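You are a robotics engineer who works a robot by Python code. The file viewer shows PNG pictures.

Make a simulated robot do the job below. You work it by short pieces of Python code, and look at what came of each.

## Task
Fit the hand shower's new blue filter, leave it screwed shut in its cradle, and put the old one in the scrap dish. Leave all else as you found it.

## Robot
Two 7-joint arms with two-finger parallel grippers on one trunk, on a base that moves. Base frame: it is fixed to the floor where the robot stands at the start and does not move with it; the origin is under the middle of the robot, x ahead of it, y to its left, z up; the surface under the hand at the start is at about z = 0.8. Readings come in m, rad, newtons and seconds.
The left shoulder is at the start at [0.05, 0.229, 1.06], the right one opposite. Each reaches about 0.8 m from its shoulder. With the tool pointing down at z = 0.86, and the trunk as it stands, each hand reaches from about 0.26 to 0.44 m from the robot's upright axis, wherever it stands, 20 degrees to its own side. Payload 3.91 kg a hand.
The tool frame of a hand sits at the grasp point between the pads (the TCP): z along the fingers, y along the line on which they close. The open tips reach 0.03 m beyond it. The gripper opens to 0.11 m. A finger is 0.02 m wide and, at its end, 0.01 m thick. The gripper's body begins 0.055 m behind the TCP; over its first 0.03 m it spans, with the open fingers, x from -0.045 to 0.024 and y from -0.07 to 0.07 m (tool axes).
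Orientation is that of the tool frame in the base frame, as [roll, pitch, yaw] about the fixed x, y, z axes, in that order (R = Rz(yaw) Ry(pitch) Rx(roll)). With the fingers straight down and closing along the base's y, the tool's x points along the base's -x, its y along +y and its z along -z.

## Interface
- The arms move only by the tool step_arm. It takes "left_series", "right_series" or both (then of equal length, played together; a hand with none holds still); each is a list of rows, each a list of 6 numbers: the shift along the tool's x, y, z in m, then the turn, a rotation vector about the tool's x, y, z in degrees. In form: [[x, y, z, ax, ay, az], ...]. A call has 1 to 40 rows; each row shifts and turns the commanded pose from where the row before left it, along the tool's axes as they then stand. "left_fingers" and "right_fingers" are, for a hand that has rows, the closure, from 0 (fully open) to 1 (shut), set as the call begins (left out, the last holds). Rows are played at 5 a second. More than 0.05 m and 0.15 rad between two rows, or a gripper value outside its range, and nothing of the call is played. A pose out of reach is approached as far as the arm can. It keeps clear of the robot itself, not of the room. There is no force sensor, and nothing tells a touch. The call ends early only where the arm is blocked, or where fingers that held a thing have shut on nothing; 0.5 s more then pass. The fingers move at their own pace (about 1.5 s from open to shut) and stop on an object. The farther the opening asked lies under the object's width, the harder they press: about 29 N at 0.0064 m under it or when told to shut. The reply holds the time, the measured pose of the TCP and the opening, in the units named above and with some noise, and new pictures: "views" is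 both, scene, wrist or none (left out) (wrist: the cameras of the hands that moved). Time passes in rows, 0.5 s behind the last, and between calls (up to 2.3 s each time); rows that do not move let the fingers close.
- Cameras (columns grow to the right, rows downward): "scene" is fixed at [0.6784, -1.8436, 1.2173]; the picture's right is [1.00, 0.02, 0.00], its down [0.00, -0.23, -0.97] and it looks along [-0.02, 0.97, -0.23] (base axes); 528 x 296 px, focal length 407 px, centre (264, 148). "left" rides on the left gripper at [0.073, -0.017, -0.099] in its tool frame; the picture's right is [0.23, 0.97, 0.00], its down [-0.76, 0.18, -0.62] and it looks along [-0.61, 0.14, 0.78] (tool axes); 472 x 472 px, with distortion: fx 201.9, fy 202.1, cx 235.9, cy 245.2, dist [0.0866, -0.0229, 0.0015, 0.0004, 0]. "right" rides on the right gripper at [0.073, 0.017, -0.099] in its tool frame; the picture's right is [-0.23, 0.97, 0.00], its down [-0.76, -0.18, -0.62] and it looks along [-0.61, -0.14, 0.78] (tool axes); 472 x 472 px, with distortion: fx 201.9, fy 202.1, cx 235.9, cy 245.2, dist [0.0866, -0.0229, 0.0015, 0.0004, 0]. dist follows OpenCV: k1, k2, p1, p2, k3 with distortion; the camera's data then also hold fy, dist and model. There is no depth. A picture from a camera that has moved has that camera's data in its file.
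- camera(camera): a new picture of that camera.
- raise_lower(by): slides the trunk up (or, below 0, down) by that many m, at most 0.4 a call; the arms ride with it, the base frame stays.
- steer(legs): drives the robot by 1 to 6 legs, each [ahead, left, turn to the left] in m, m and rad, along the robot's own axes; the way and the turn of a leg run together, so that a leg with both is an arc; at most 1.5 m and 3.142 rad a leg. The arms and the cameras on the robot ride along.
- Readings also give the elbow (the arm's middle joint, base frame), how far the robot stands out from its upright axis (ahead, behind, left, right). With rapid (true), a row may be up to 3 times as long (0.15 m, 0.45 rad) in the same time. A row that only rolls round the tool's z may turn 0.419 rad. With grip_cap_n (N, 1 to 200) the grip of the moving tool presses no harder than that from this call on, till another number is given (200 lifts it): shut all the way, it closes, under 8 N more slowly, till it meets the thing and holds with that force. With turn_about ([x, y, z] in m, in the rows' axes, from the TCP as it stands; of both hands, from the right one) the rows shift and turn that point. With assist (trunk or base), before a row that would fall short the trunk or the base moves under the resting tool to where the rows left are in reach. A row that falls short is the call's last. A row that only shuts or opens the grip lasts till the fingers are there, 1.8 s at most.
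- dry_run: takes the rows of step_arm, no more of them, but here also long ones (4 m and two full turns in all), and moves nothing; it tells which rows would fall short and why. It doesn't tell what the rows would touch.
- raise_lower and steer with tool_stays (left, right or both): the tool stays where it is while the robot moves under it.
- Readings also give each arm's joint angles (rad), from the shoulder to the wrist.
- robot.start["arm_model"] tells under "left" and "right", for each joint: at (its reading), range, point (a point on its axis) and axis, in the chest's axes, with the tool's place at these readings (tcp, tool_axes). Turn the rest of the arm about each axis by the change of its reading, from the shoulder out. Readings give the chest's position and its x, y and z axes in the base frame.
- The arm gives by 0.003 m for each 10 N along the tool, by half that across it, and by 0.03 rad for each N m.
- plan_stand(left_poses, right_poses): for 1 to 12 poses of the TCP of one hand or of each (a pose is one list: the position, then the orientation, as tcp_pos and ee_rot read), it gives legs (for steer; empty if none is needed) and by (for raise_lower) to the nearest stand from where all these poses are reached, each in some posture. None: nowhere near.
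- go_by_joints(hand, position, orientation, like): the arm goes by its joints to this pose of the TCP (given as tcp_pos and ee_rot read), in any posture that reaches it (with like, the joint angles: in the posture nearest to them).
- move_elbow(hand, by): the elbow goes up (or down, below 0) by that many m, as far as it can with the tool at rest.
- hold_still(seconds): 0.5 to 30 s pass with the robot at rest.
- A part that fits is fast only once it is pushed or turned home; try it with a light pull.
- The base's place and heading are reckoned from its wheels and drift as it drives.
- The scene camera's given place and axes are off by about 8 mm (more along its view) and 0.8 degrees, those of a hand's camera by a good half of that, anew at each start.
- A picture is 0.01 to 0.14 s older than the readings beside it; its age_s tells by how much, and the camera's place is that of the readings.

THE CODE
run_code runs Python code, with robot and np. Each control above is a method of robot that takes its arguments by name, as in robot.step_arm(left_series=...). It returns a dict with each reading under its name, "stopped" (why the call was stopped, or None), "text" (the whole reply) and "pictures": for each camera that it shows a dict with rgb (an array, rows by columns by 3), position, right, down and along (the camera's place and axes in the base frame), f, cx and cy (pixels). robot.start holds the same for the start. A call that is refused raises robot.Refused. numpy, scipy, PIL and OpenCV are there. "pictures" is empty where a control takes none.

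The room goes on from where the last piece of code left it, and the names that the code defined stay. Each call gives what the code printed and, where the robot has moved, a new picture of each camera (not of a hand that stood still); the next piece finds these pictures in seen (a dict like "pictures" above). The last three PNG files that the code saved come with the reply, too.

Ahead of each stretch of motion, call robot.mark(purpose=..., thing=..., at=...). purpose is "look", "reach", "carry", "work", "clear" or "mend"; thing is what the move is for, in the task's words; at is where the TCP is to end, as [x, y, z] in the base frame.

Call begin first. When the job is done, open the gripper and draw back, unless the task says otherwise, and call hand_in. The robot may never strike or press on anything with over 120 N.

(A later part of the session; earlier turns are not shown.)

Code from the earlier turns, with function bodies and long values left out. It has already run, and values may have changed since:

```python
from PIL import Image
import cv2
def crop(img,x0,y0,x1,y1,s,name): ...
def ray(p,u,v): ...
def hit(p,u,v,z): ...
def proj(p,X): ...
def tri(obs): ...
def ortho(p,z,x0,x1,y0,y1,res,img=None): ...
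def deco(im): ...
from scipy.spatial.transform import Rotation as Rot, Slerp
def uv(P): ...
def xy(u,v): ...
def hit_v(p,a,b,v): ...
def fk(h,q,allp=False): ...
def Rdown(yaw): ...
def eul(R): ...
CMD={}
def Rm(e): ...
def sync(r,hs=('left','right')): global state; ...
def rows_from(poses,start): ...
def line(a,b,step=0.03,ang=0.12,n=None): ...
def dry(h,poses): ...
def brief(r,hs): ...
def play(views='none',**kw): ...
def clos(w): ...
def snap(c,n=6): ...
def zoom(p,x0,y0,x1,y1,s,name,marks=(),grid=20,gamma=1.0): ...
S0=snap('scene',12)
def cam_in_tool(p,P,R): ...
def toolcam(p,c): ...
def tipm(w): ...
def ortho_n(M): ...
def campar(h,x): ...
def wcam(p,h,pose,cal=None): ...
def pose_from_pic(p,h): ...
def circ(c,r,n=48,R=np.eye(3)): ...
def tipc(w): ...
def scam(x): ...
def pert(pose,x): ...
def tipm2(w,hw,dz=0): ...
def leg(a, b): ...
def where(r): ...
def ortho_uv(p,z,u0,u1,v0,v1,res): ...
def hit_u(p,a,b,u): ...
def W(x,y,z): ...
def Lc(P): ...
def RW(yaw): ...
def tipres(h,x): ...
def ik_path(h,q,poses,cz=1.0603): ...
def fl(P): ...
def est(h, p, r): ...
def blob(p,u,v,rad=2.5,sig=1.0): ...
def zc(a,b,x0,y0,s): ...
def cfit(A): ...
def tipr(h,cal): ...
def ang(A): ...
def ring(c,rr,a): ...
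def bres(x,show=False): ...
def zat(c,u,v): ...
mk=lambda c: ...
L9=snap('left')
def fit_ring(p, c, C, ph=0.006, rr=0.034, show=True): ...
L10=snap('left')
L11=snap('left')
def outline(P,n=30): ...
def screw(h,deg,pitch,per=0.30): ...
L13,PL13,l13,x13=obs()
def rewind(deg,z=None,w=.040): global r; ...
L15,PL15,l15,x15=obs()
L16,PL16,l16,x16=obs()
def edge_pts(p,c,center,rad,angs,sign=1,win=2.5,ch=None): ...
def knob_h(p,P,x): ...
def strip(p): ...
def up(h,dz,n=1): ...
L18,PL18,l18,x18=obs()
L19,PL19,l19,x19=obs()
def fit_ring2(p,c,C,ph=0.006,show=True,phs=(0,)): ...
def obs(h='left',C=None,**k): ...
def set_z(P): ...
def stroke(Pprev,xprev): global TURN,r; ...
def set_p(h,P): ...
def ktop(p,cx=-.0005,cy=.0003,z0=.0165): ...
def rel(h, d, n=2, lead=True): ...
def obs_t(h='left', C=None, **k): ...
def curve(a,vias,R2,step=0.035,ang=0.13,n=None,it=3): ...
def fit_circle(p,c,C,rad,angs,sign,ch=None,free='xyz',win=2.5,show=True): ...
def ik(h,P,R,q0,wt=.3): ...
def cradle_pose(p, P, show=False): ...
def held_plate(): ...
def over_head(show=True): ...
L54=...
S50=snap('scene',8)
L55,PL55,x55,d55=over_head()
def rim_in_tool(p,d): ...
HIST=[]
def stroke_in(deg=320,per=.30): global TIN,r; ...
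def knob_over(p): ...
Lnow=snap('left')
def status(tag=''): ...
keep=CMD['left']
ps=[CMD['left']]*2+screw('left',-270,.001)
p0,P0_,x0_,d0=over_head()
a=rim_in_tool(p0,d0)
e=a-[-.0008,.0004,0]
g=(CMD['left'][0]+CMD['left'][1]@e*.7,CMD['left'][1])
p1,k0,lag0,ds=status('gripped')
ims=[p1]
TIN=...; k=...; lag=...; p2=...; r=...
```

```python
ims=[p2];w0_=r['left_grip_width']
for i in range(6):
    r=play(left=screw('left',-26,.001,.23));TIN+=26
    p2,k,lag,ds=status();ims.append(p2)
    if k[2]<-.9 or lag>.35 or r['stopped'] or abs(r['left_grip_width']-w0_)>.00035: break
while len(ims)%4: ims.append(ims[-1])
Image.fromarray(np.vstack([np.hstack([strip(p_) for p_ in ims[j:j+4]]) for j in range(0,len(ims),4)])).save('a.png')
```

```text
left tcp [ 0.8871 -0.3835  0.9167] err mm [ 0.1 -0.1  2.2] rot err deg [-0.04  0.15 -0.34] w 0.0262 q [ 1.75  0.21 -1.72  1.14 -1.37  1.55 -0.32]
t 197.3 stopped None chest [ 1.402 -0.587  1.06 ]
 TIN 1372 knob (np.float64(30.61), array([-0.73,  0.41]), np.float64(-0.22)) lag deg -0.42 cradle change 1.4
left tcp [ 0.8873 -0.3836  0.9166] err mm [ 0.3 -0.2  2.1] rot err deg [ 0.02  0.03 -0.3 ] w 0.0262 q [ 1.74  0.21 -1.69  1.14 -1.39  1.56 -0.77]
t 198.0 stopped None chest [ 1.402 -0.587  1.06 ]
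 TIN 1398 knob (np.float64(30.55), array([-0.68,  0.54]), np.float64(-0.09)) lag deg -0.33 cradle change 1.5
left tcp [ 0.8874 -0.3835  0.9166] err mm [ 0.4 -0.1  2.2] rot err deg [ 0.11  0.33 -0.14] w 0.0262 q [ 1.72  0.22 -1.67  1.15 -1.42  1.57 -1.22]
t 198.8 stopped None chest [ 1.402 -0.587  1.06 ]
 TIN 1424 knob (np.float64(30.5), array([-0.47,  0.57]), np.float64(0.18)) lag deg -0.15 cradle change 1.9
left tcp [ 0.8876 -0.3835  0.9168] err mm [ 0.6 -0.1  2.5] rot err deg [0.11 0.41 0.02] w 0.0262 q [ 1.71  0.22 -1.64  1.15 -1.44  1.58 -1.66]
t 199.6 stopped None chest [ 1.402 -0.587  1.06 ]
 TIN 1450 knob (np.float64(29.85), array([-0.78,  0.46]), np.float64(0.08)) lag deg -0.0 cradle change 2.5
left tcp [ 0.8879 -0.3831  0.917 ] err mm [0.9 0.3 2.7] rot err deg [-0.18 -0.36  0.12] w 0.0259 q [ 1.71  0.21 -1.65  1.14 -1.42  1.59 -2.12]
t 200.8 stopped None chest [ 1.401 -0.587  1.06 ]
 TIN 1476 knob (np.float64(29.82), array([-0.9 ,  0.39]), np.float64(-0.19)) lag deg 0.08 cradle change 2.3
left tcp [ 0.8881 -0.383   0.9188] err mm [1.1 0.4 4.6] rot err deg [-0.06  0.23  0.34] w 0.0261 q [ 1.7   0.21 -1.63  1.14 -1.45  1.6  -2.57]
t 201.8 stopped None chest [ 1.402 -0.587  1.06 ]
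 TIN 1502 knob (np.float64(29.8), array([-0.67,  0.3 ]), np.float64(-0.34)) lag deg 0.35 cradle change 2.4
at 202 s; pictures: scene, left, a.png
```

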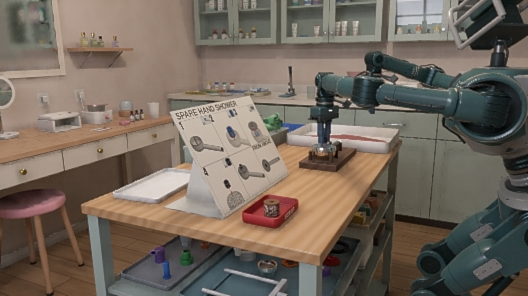

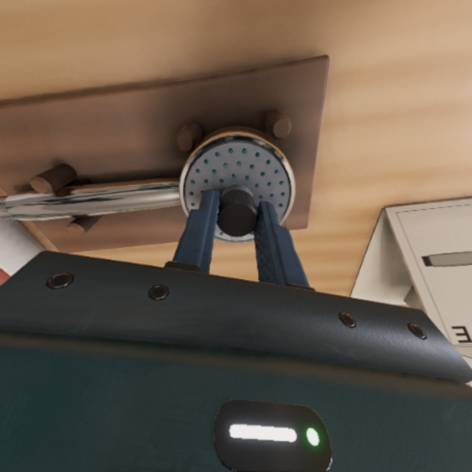

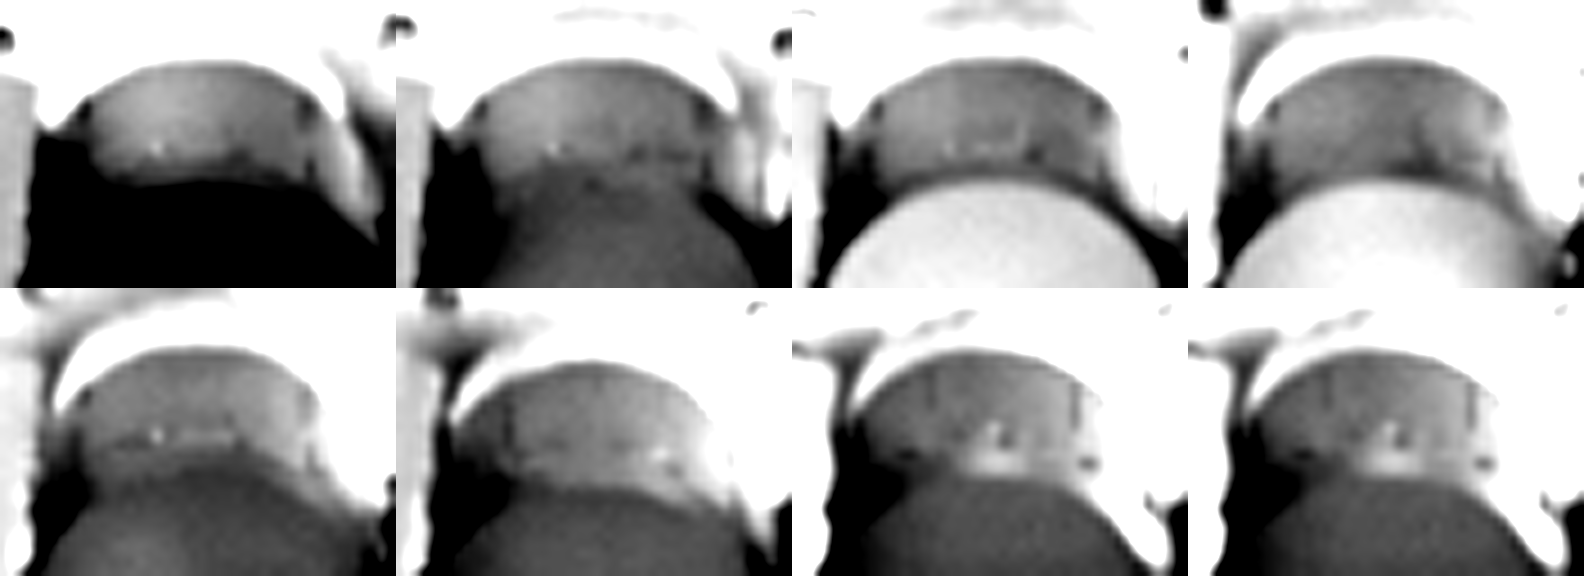

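```python
p3,P3,x3,d3=over_head();PE=est('left',p3,r);print('ring z',(PE[0]+PE[1]@d3)[2])
CMD['left']=(PE[0],CMD['left'][1])
END=W(.44,.20,1.03)
robot.mark(purpose='clear',thing='hand shower',at=fl(END))
r=play(left=[CMD['left']],left_fingers=clos(.06))
p4,P4,x4,d4=over_head();PE=est('left',p4,r);print('ring z',(PE[0]+PE[1]@d4)[2],knob_over(p4))
pl=curve(CMD['left'],[CMD['left'][0]+[0,0,.075],END],RW(-.2))
r=play(left=pl,right=[CMD['right']]*len(pl),left_fingers=0.0,right_fingers=0.0)
LE=snap('left');SE=snap('scene',12)
Image.fromarray(np.hstack([cv2.resize(p_['rgb'][120:260,160:310],None,fx=5,fy=5,interpolation=cv2.INTER_CUBIC) for p_ in(L9,p4)])).save('a.png')
Image.fromarray(np.vstack([cv2.resize(p_['rgb'][90:240,75:410],None,fx=4,fy=4,interpolation=cv2.INTER_CUBIC) for p_ in(S0,SE)])).save('b.png')
Image.fromarray(np.hstack([cv2.resize(p_['rgb'][130:175,295:360],None,fx=12,fy=12,interpolation=cv2.INTER_CUBIC) for p_ in(S0,SE)])).save('c.png')
```

```text
ring in tool [-0.0015  0.0003  0.0477] ring [0.5523 0.0474 0.8721] phase -0.36 knob top in tool 15.66 knob_h (np.float64(16.69), np.float64(30.98))
cmd [0.5524 0.0479 0.9142] cam [0.5507 0.0475 0.9198] read [0.5515 0.0471 0.9188] fk [0.5515 0.0479 0.919 ]
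ring z 0.8714734666585778
left tcp [ 0.8881 -0.3829  0.9188] err mm [ 0.   0.6 -0.3] rot err deg [-0.09  0.27 -0.  ] w 0.0599 q [ 1.7   0.21 -1.63  1.14 -1.45  1.6  -2.58]
t 203.2 stopped None chest [ 1.402 -0.587  1.06 ]
ring in tool [-0.0015  0.0005  0.0483] ring [0.5533 0.0489 0.8717] phase -0.09 knob top in tool 16.15 knob_h (np.float64(16.69), np.float64(31.6))
cmd [0.5513 0.0476 0.9191] cam [0.5518 0.0489 0.92  ] read [0.5516 0.047  0.9188] fk [0.5513 0.0477 0.9189]
ring z 0.870899679880273 (np.float64(29.88), array([-0.68,  0.3 ]), np.float64(-0.1))
left tcp [ 0.9193 -0.5696  1.0284] err mm [-0.   0.1 -1.6] rot err deg [-0.06  0.26 -0.37] w 0.1102 q [ 1.92  0.79 -1.52  1.75 -1.27  1.82 -2.34]
right tcp [ 1.1204 -0.1455  0.9879] err mm [-0.6 -0.5 -2.1] rot err deg [-0.19 -0.26  0.26] w 0.1096 q [ 1.74  0.95 -1.41  1.76  1.73 -1.84  0.54]
t 205.8 stopped None chest [ 1.402 -0.588  1.06 ]
at 206 s; pictures: scene, right, left, a.png, b.png, c.png
```

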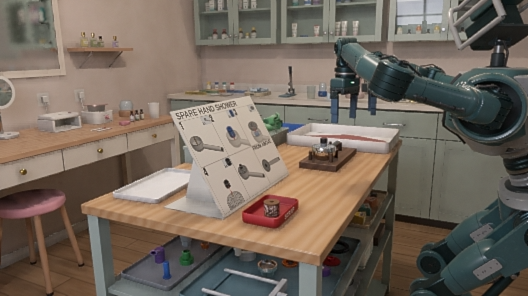

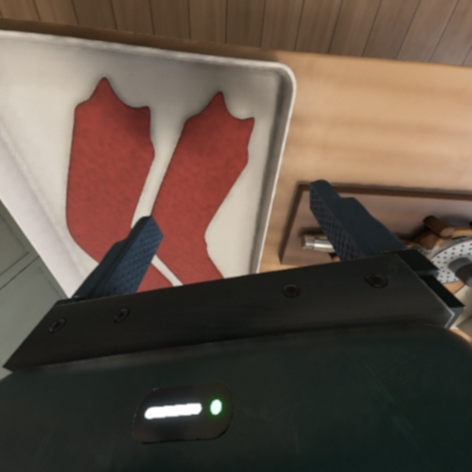

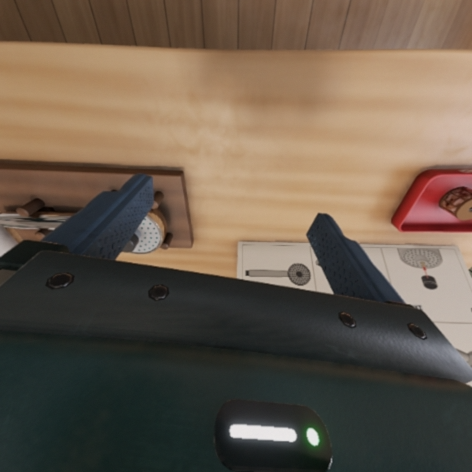

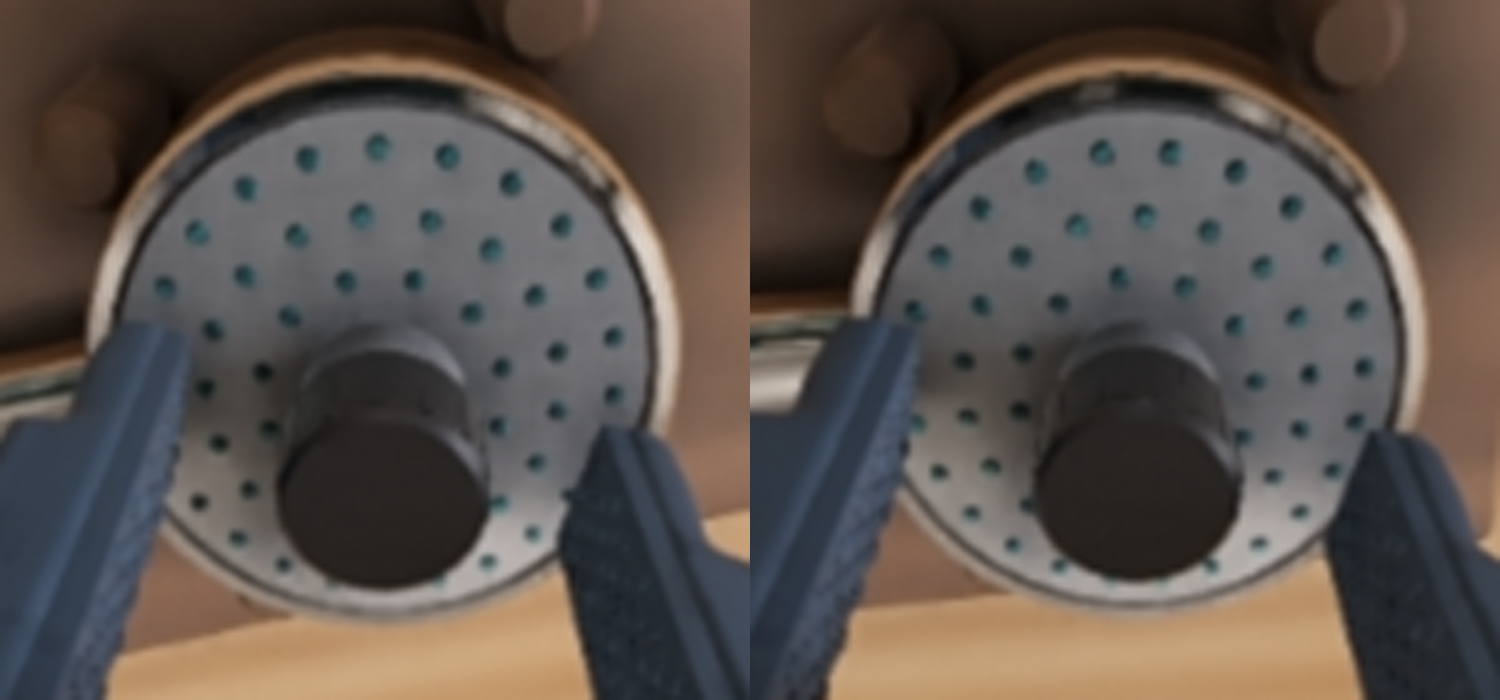

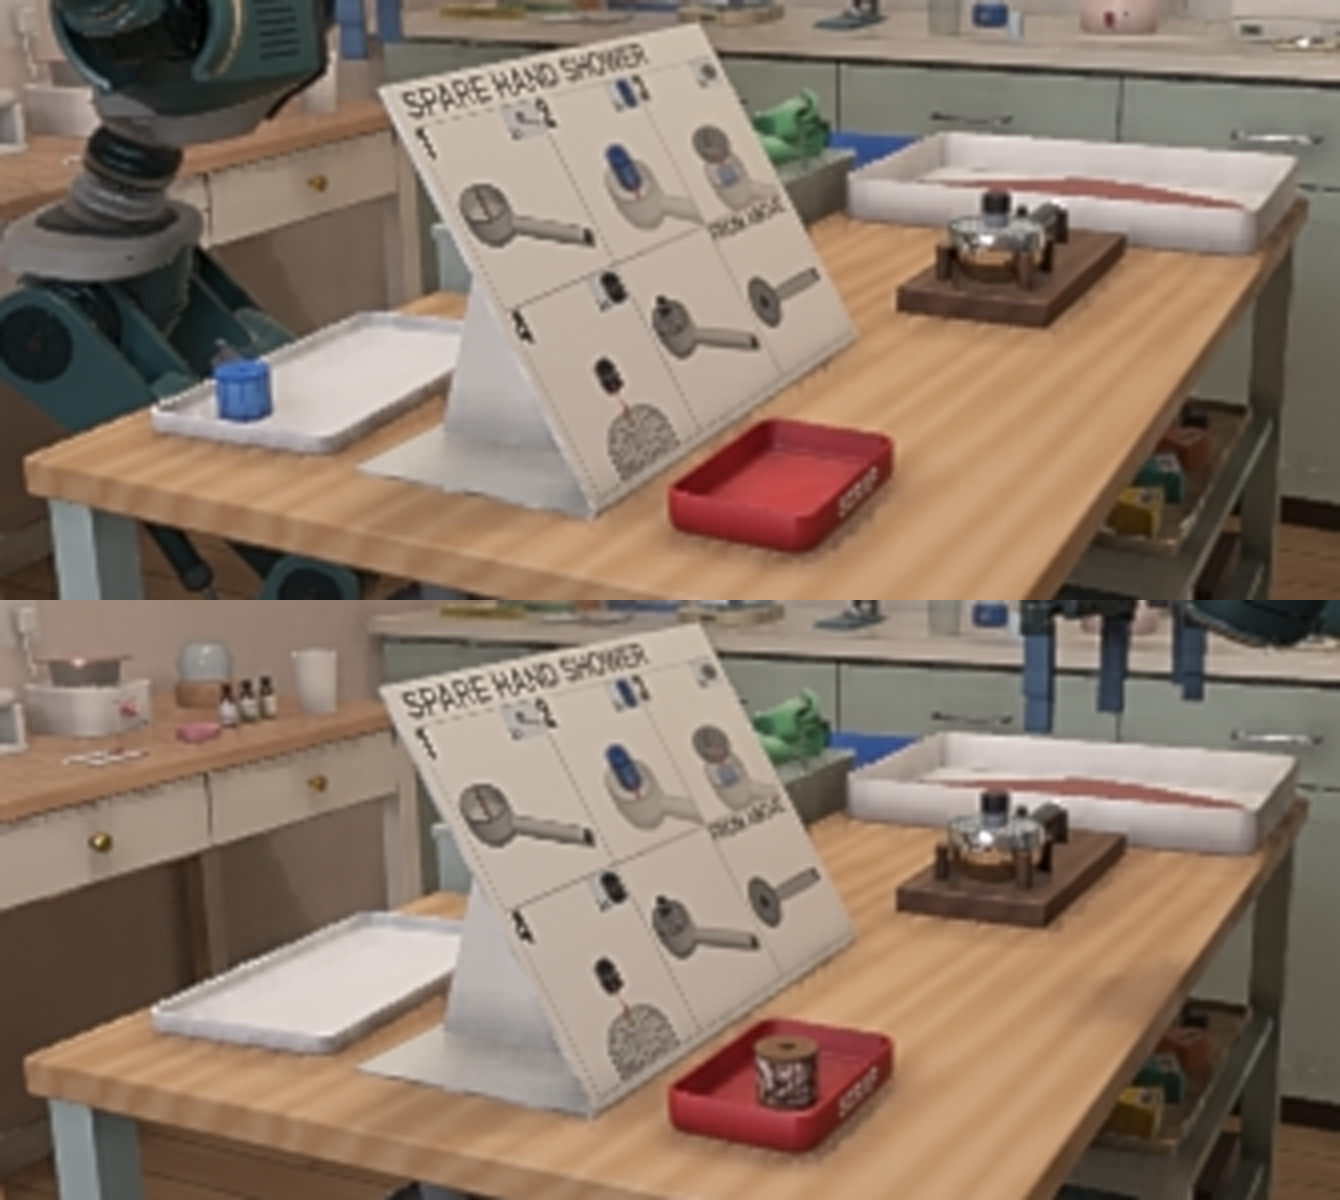

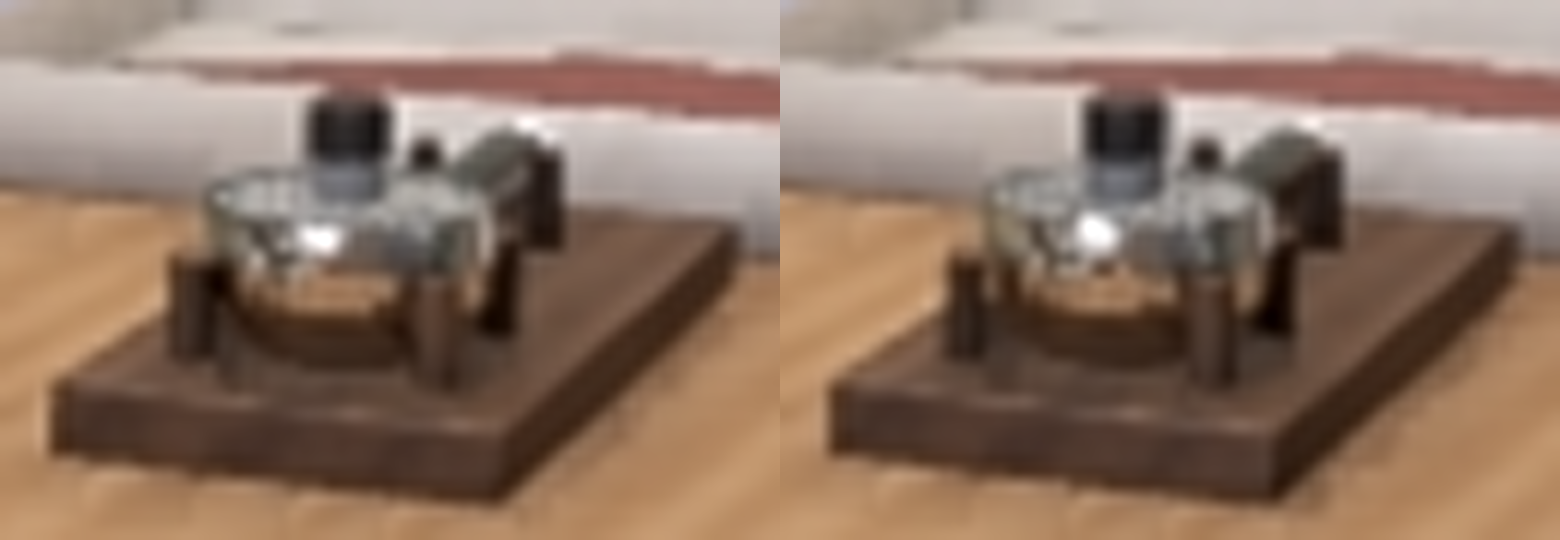

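Request:
hand_in()

```text
Handed in.
```

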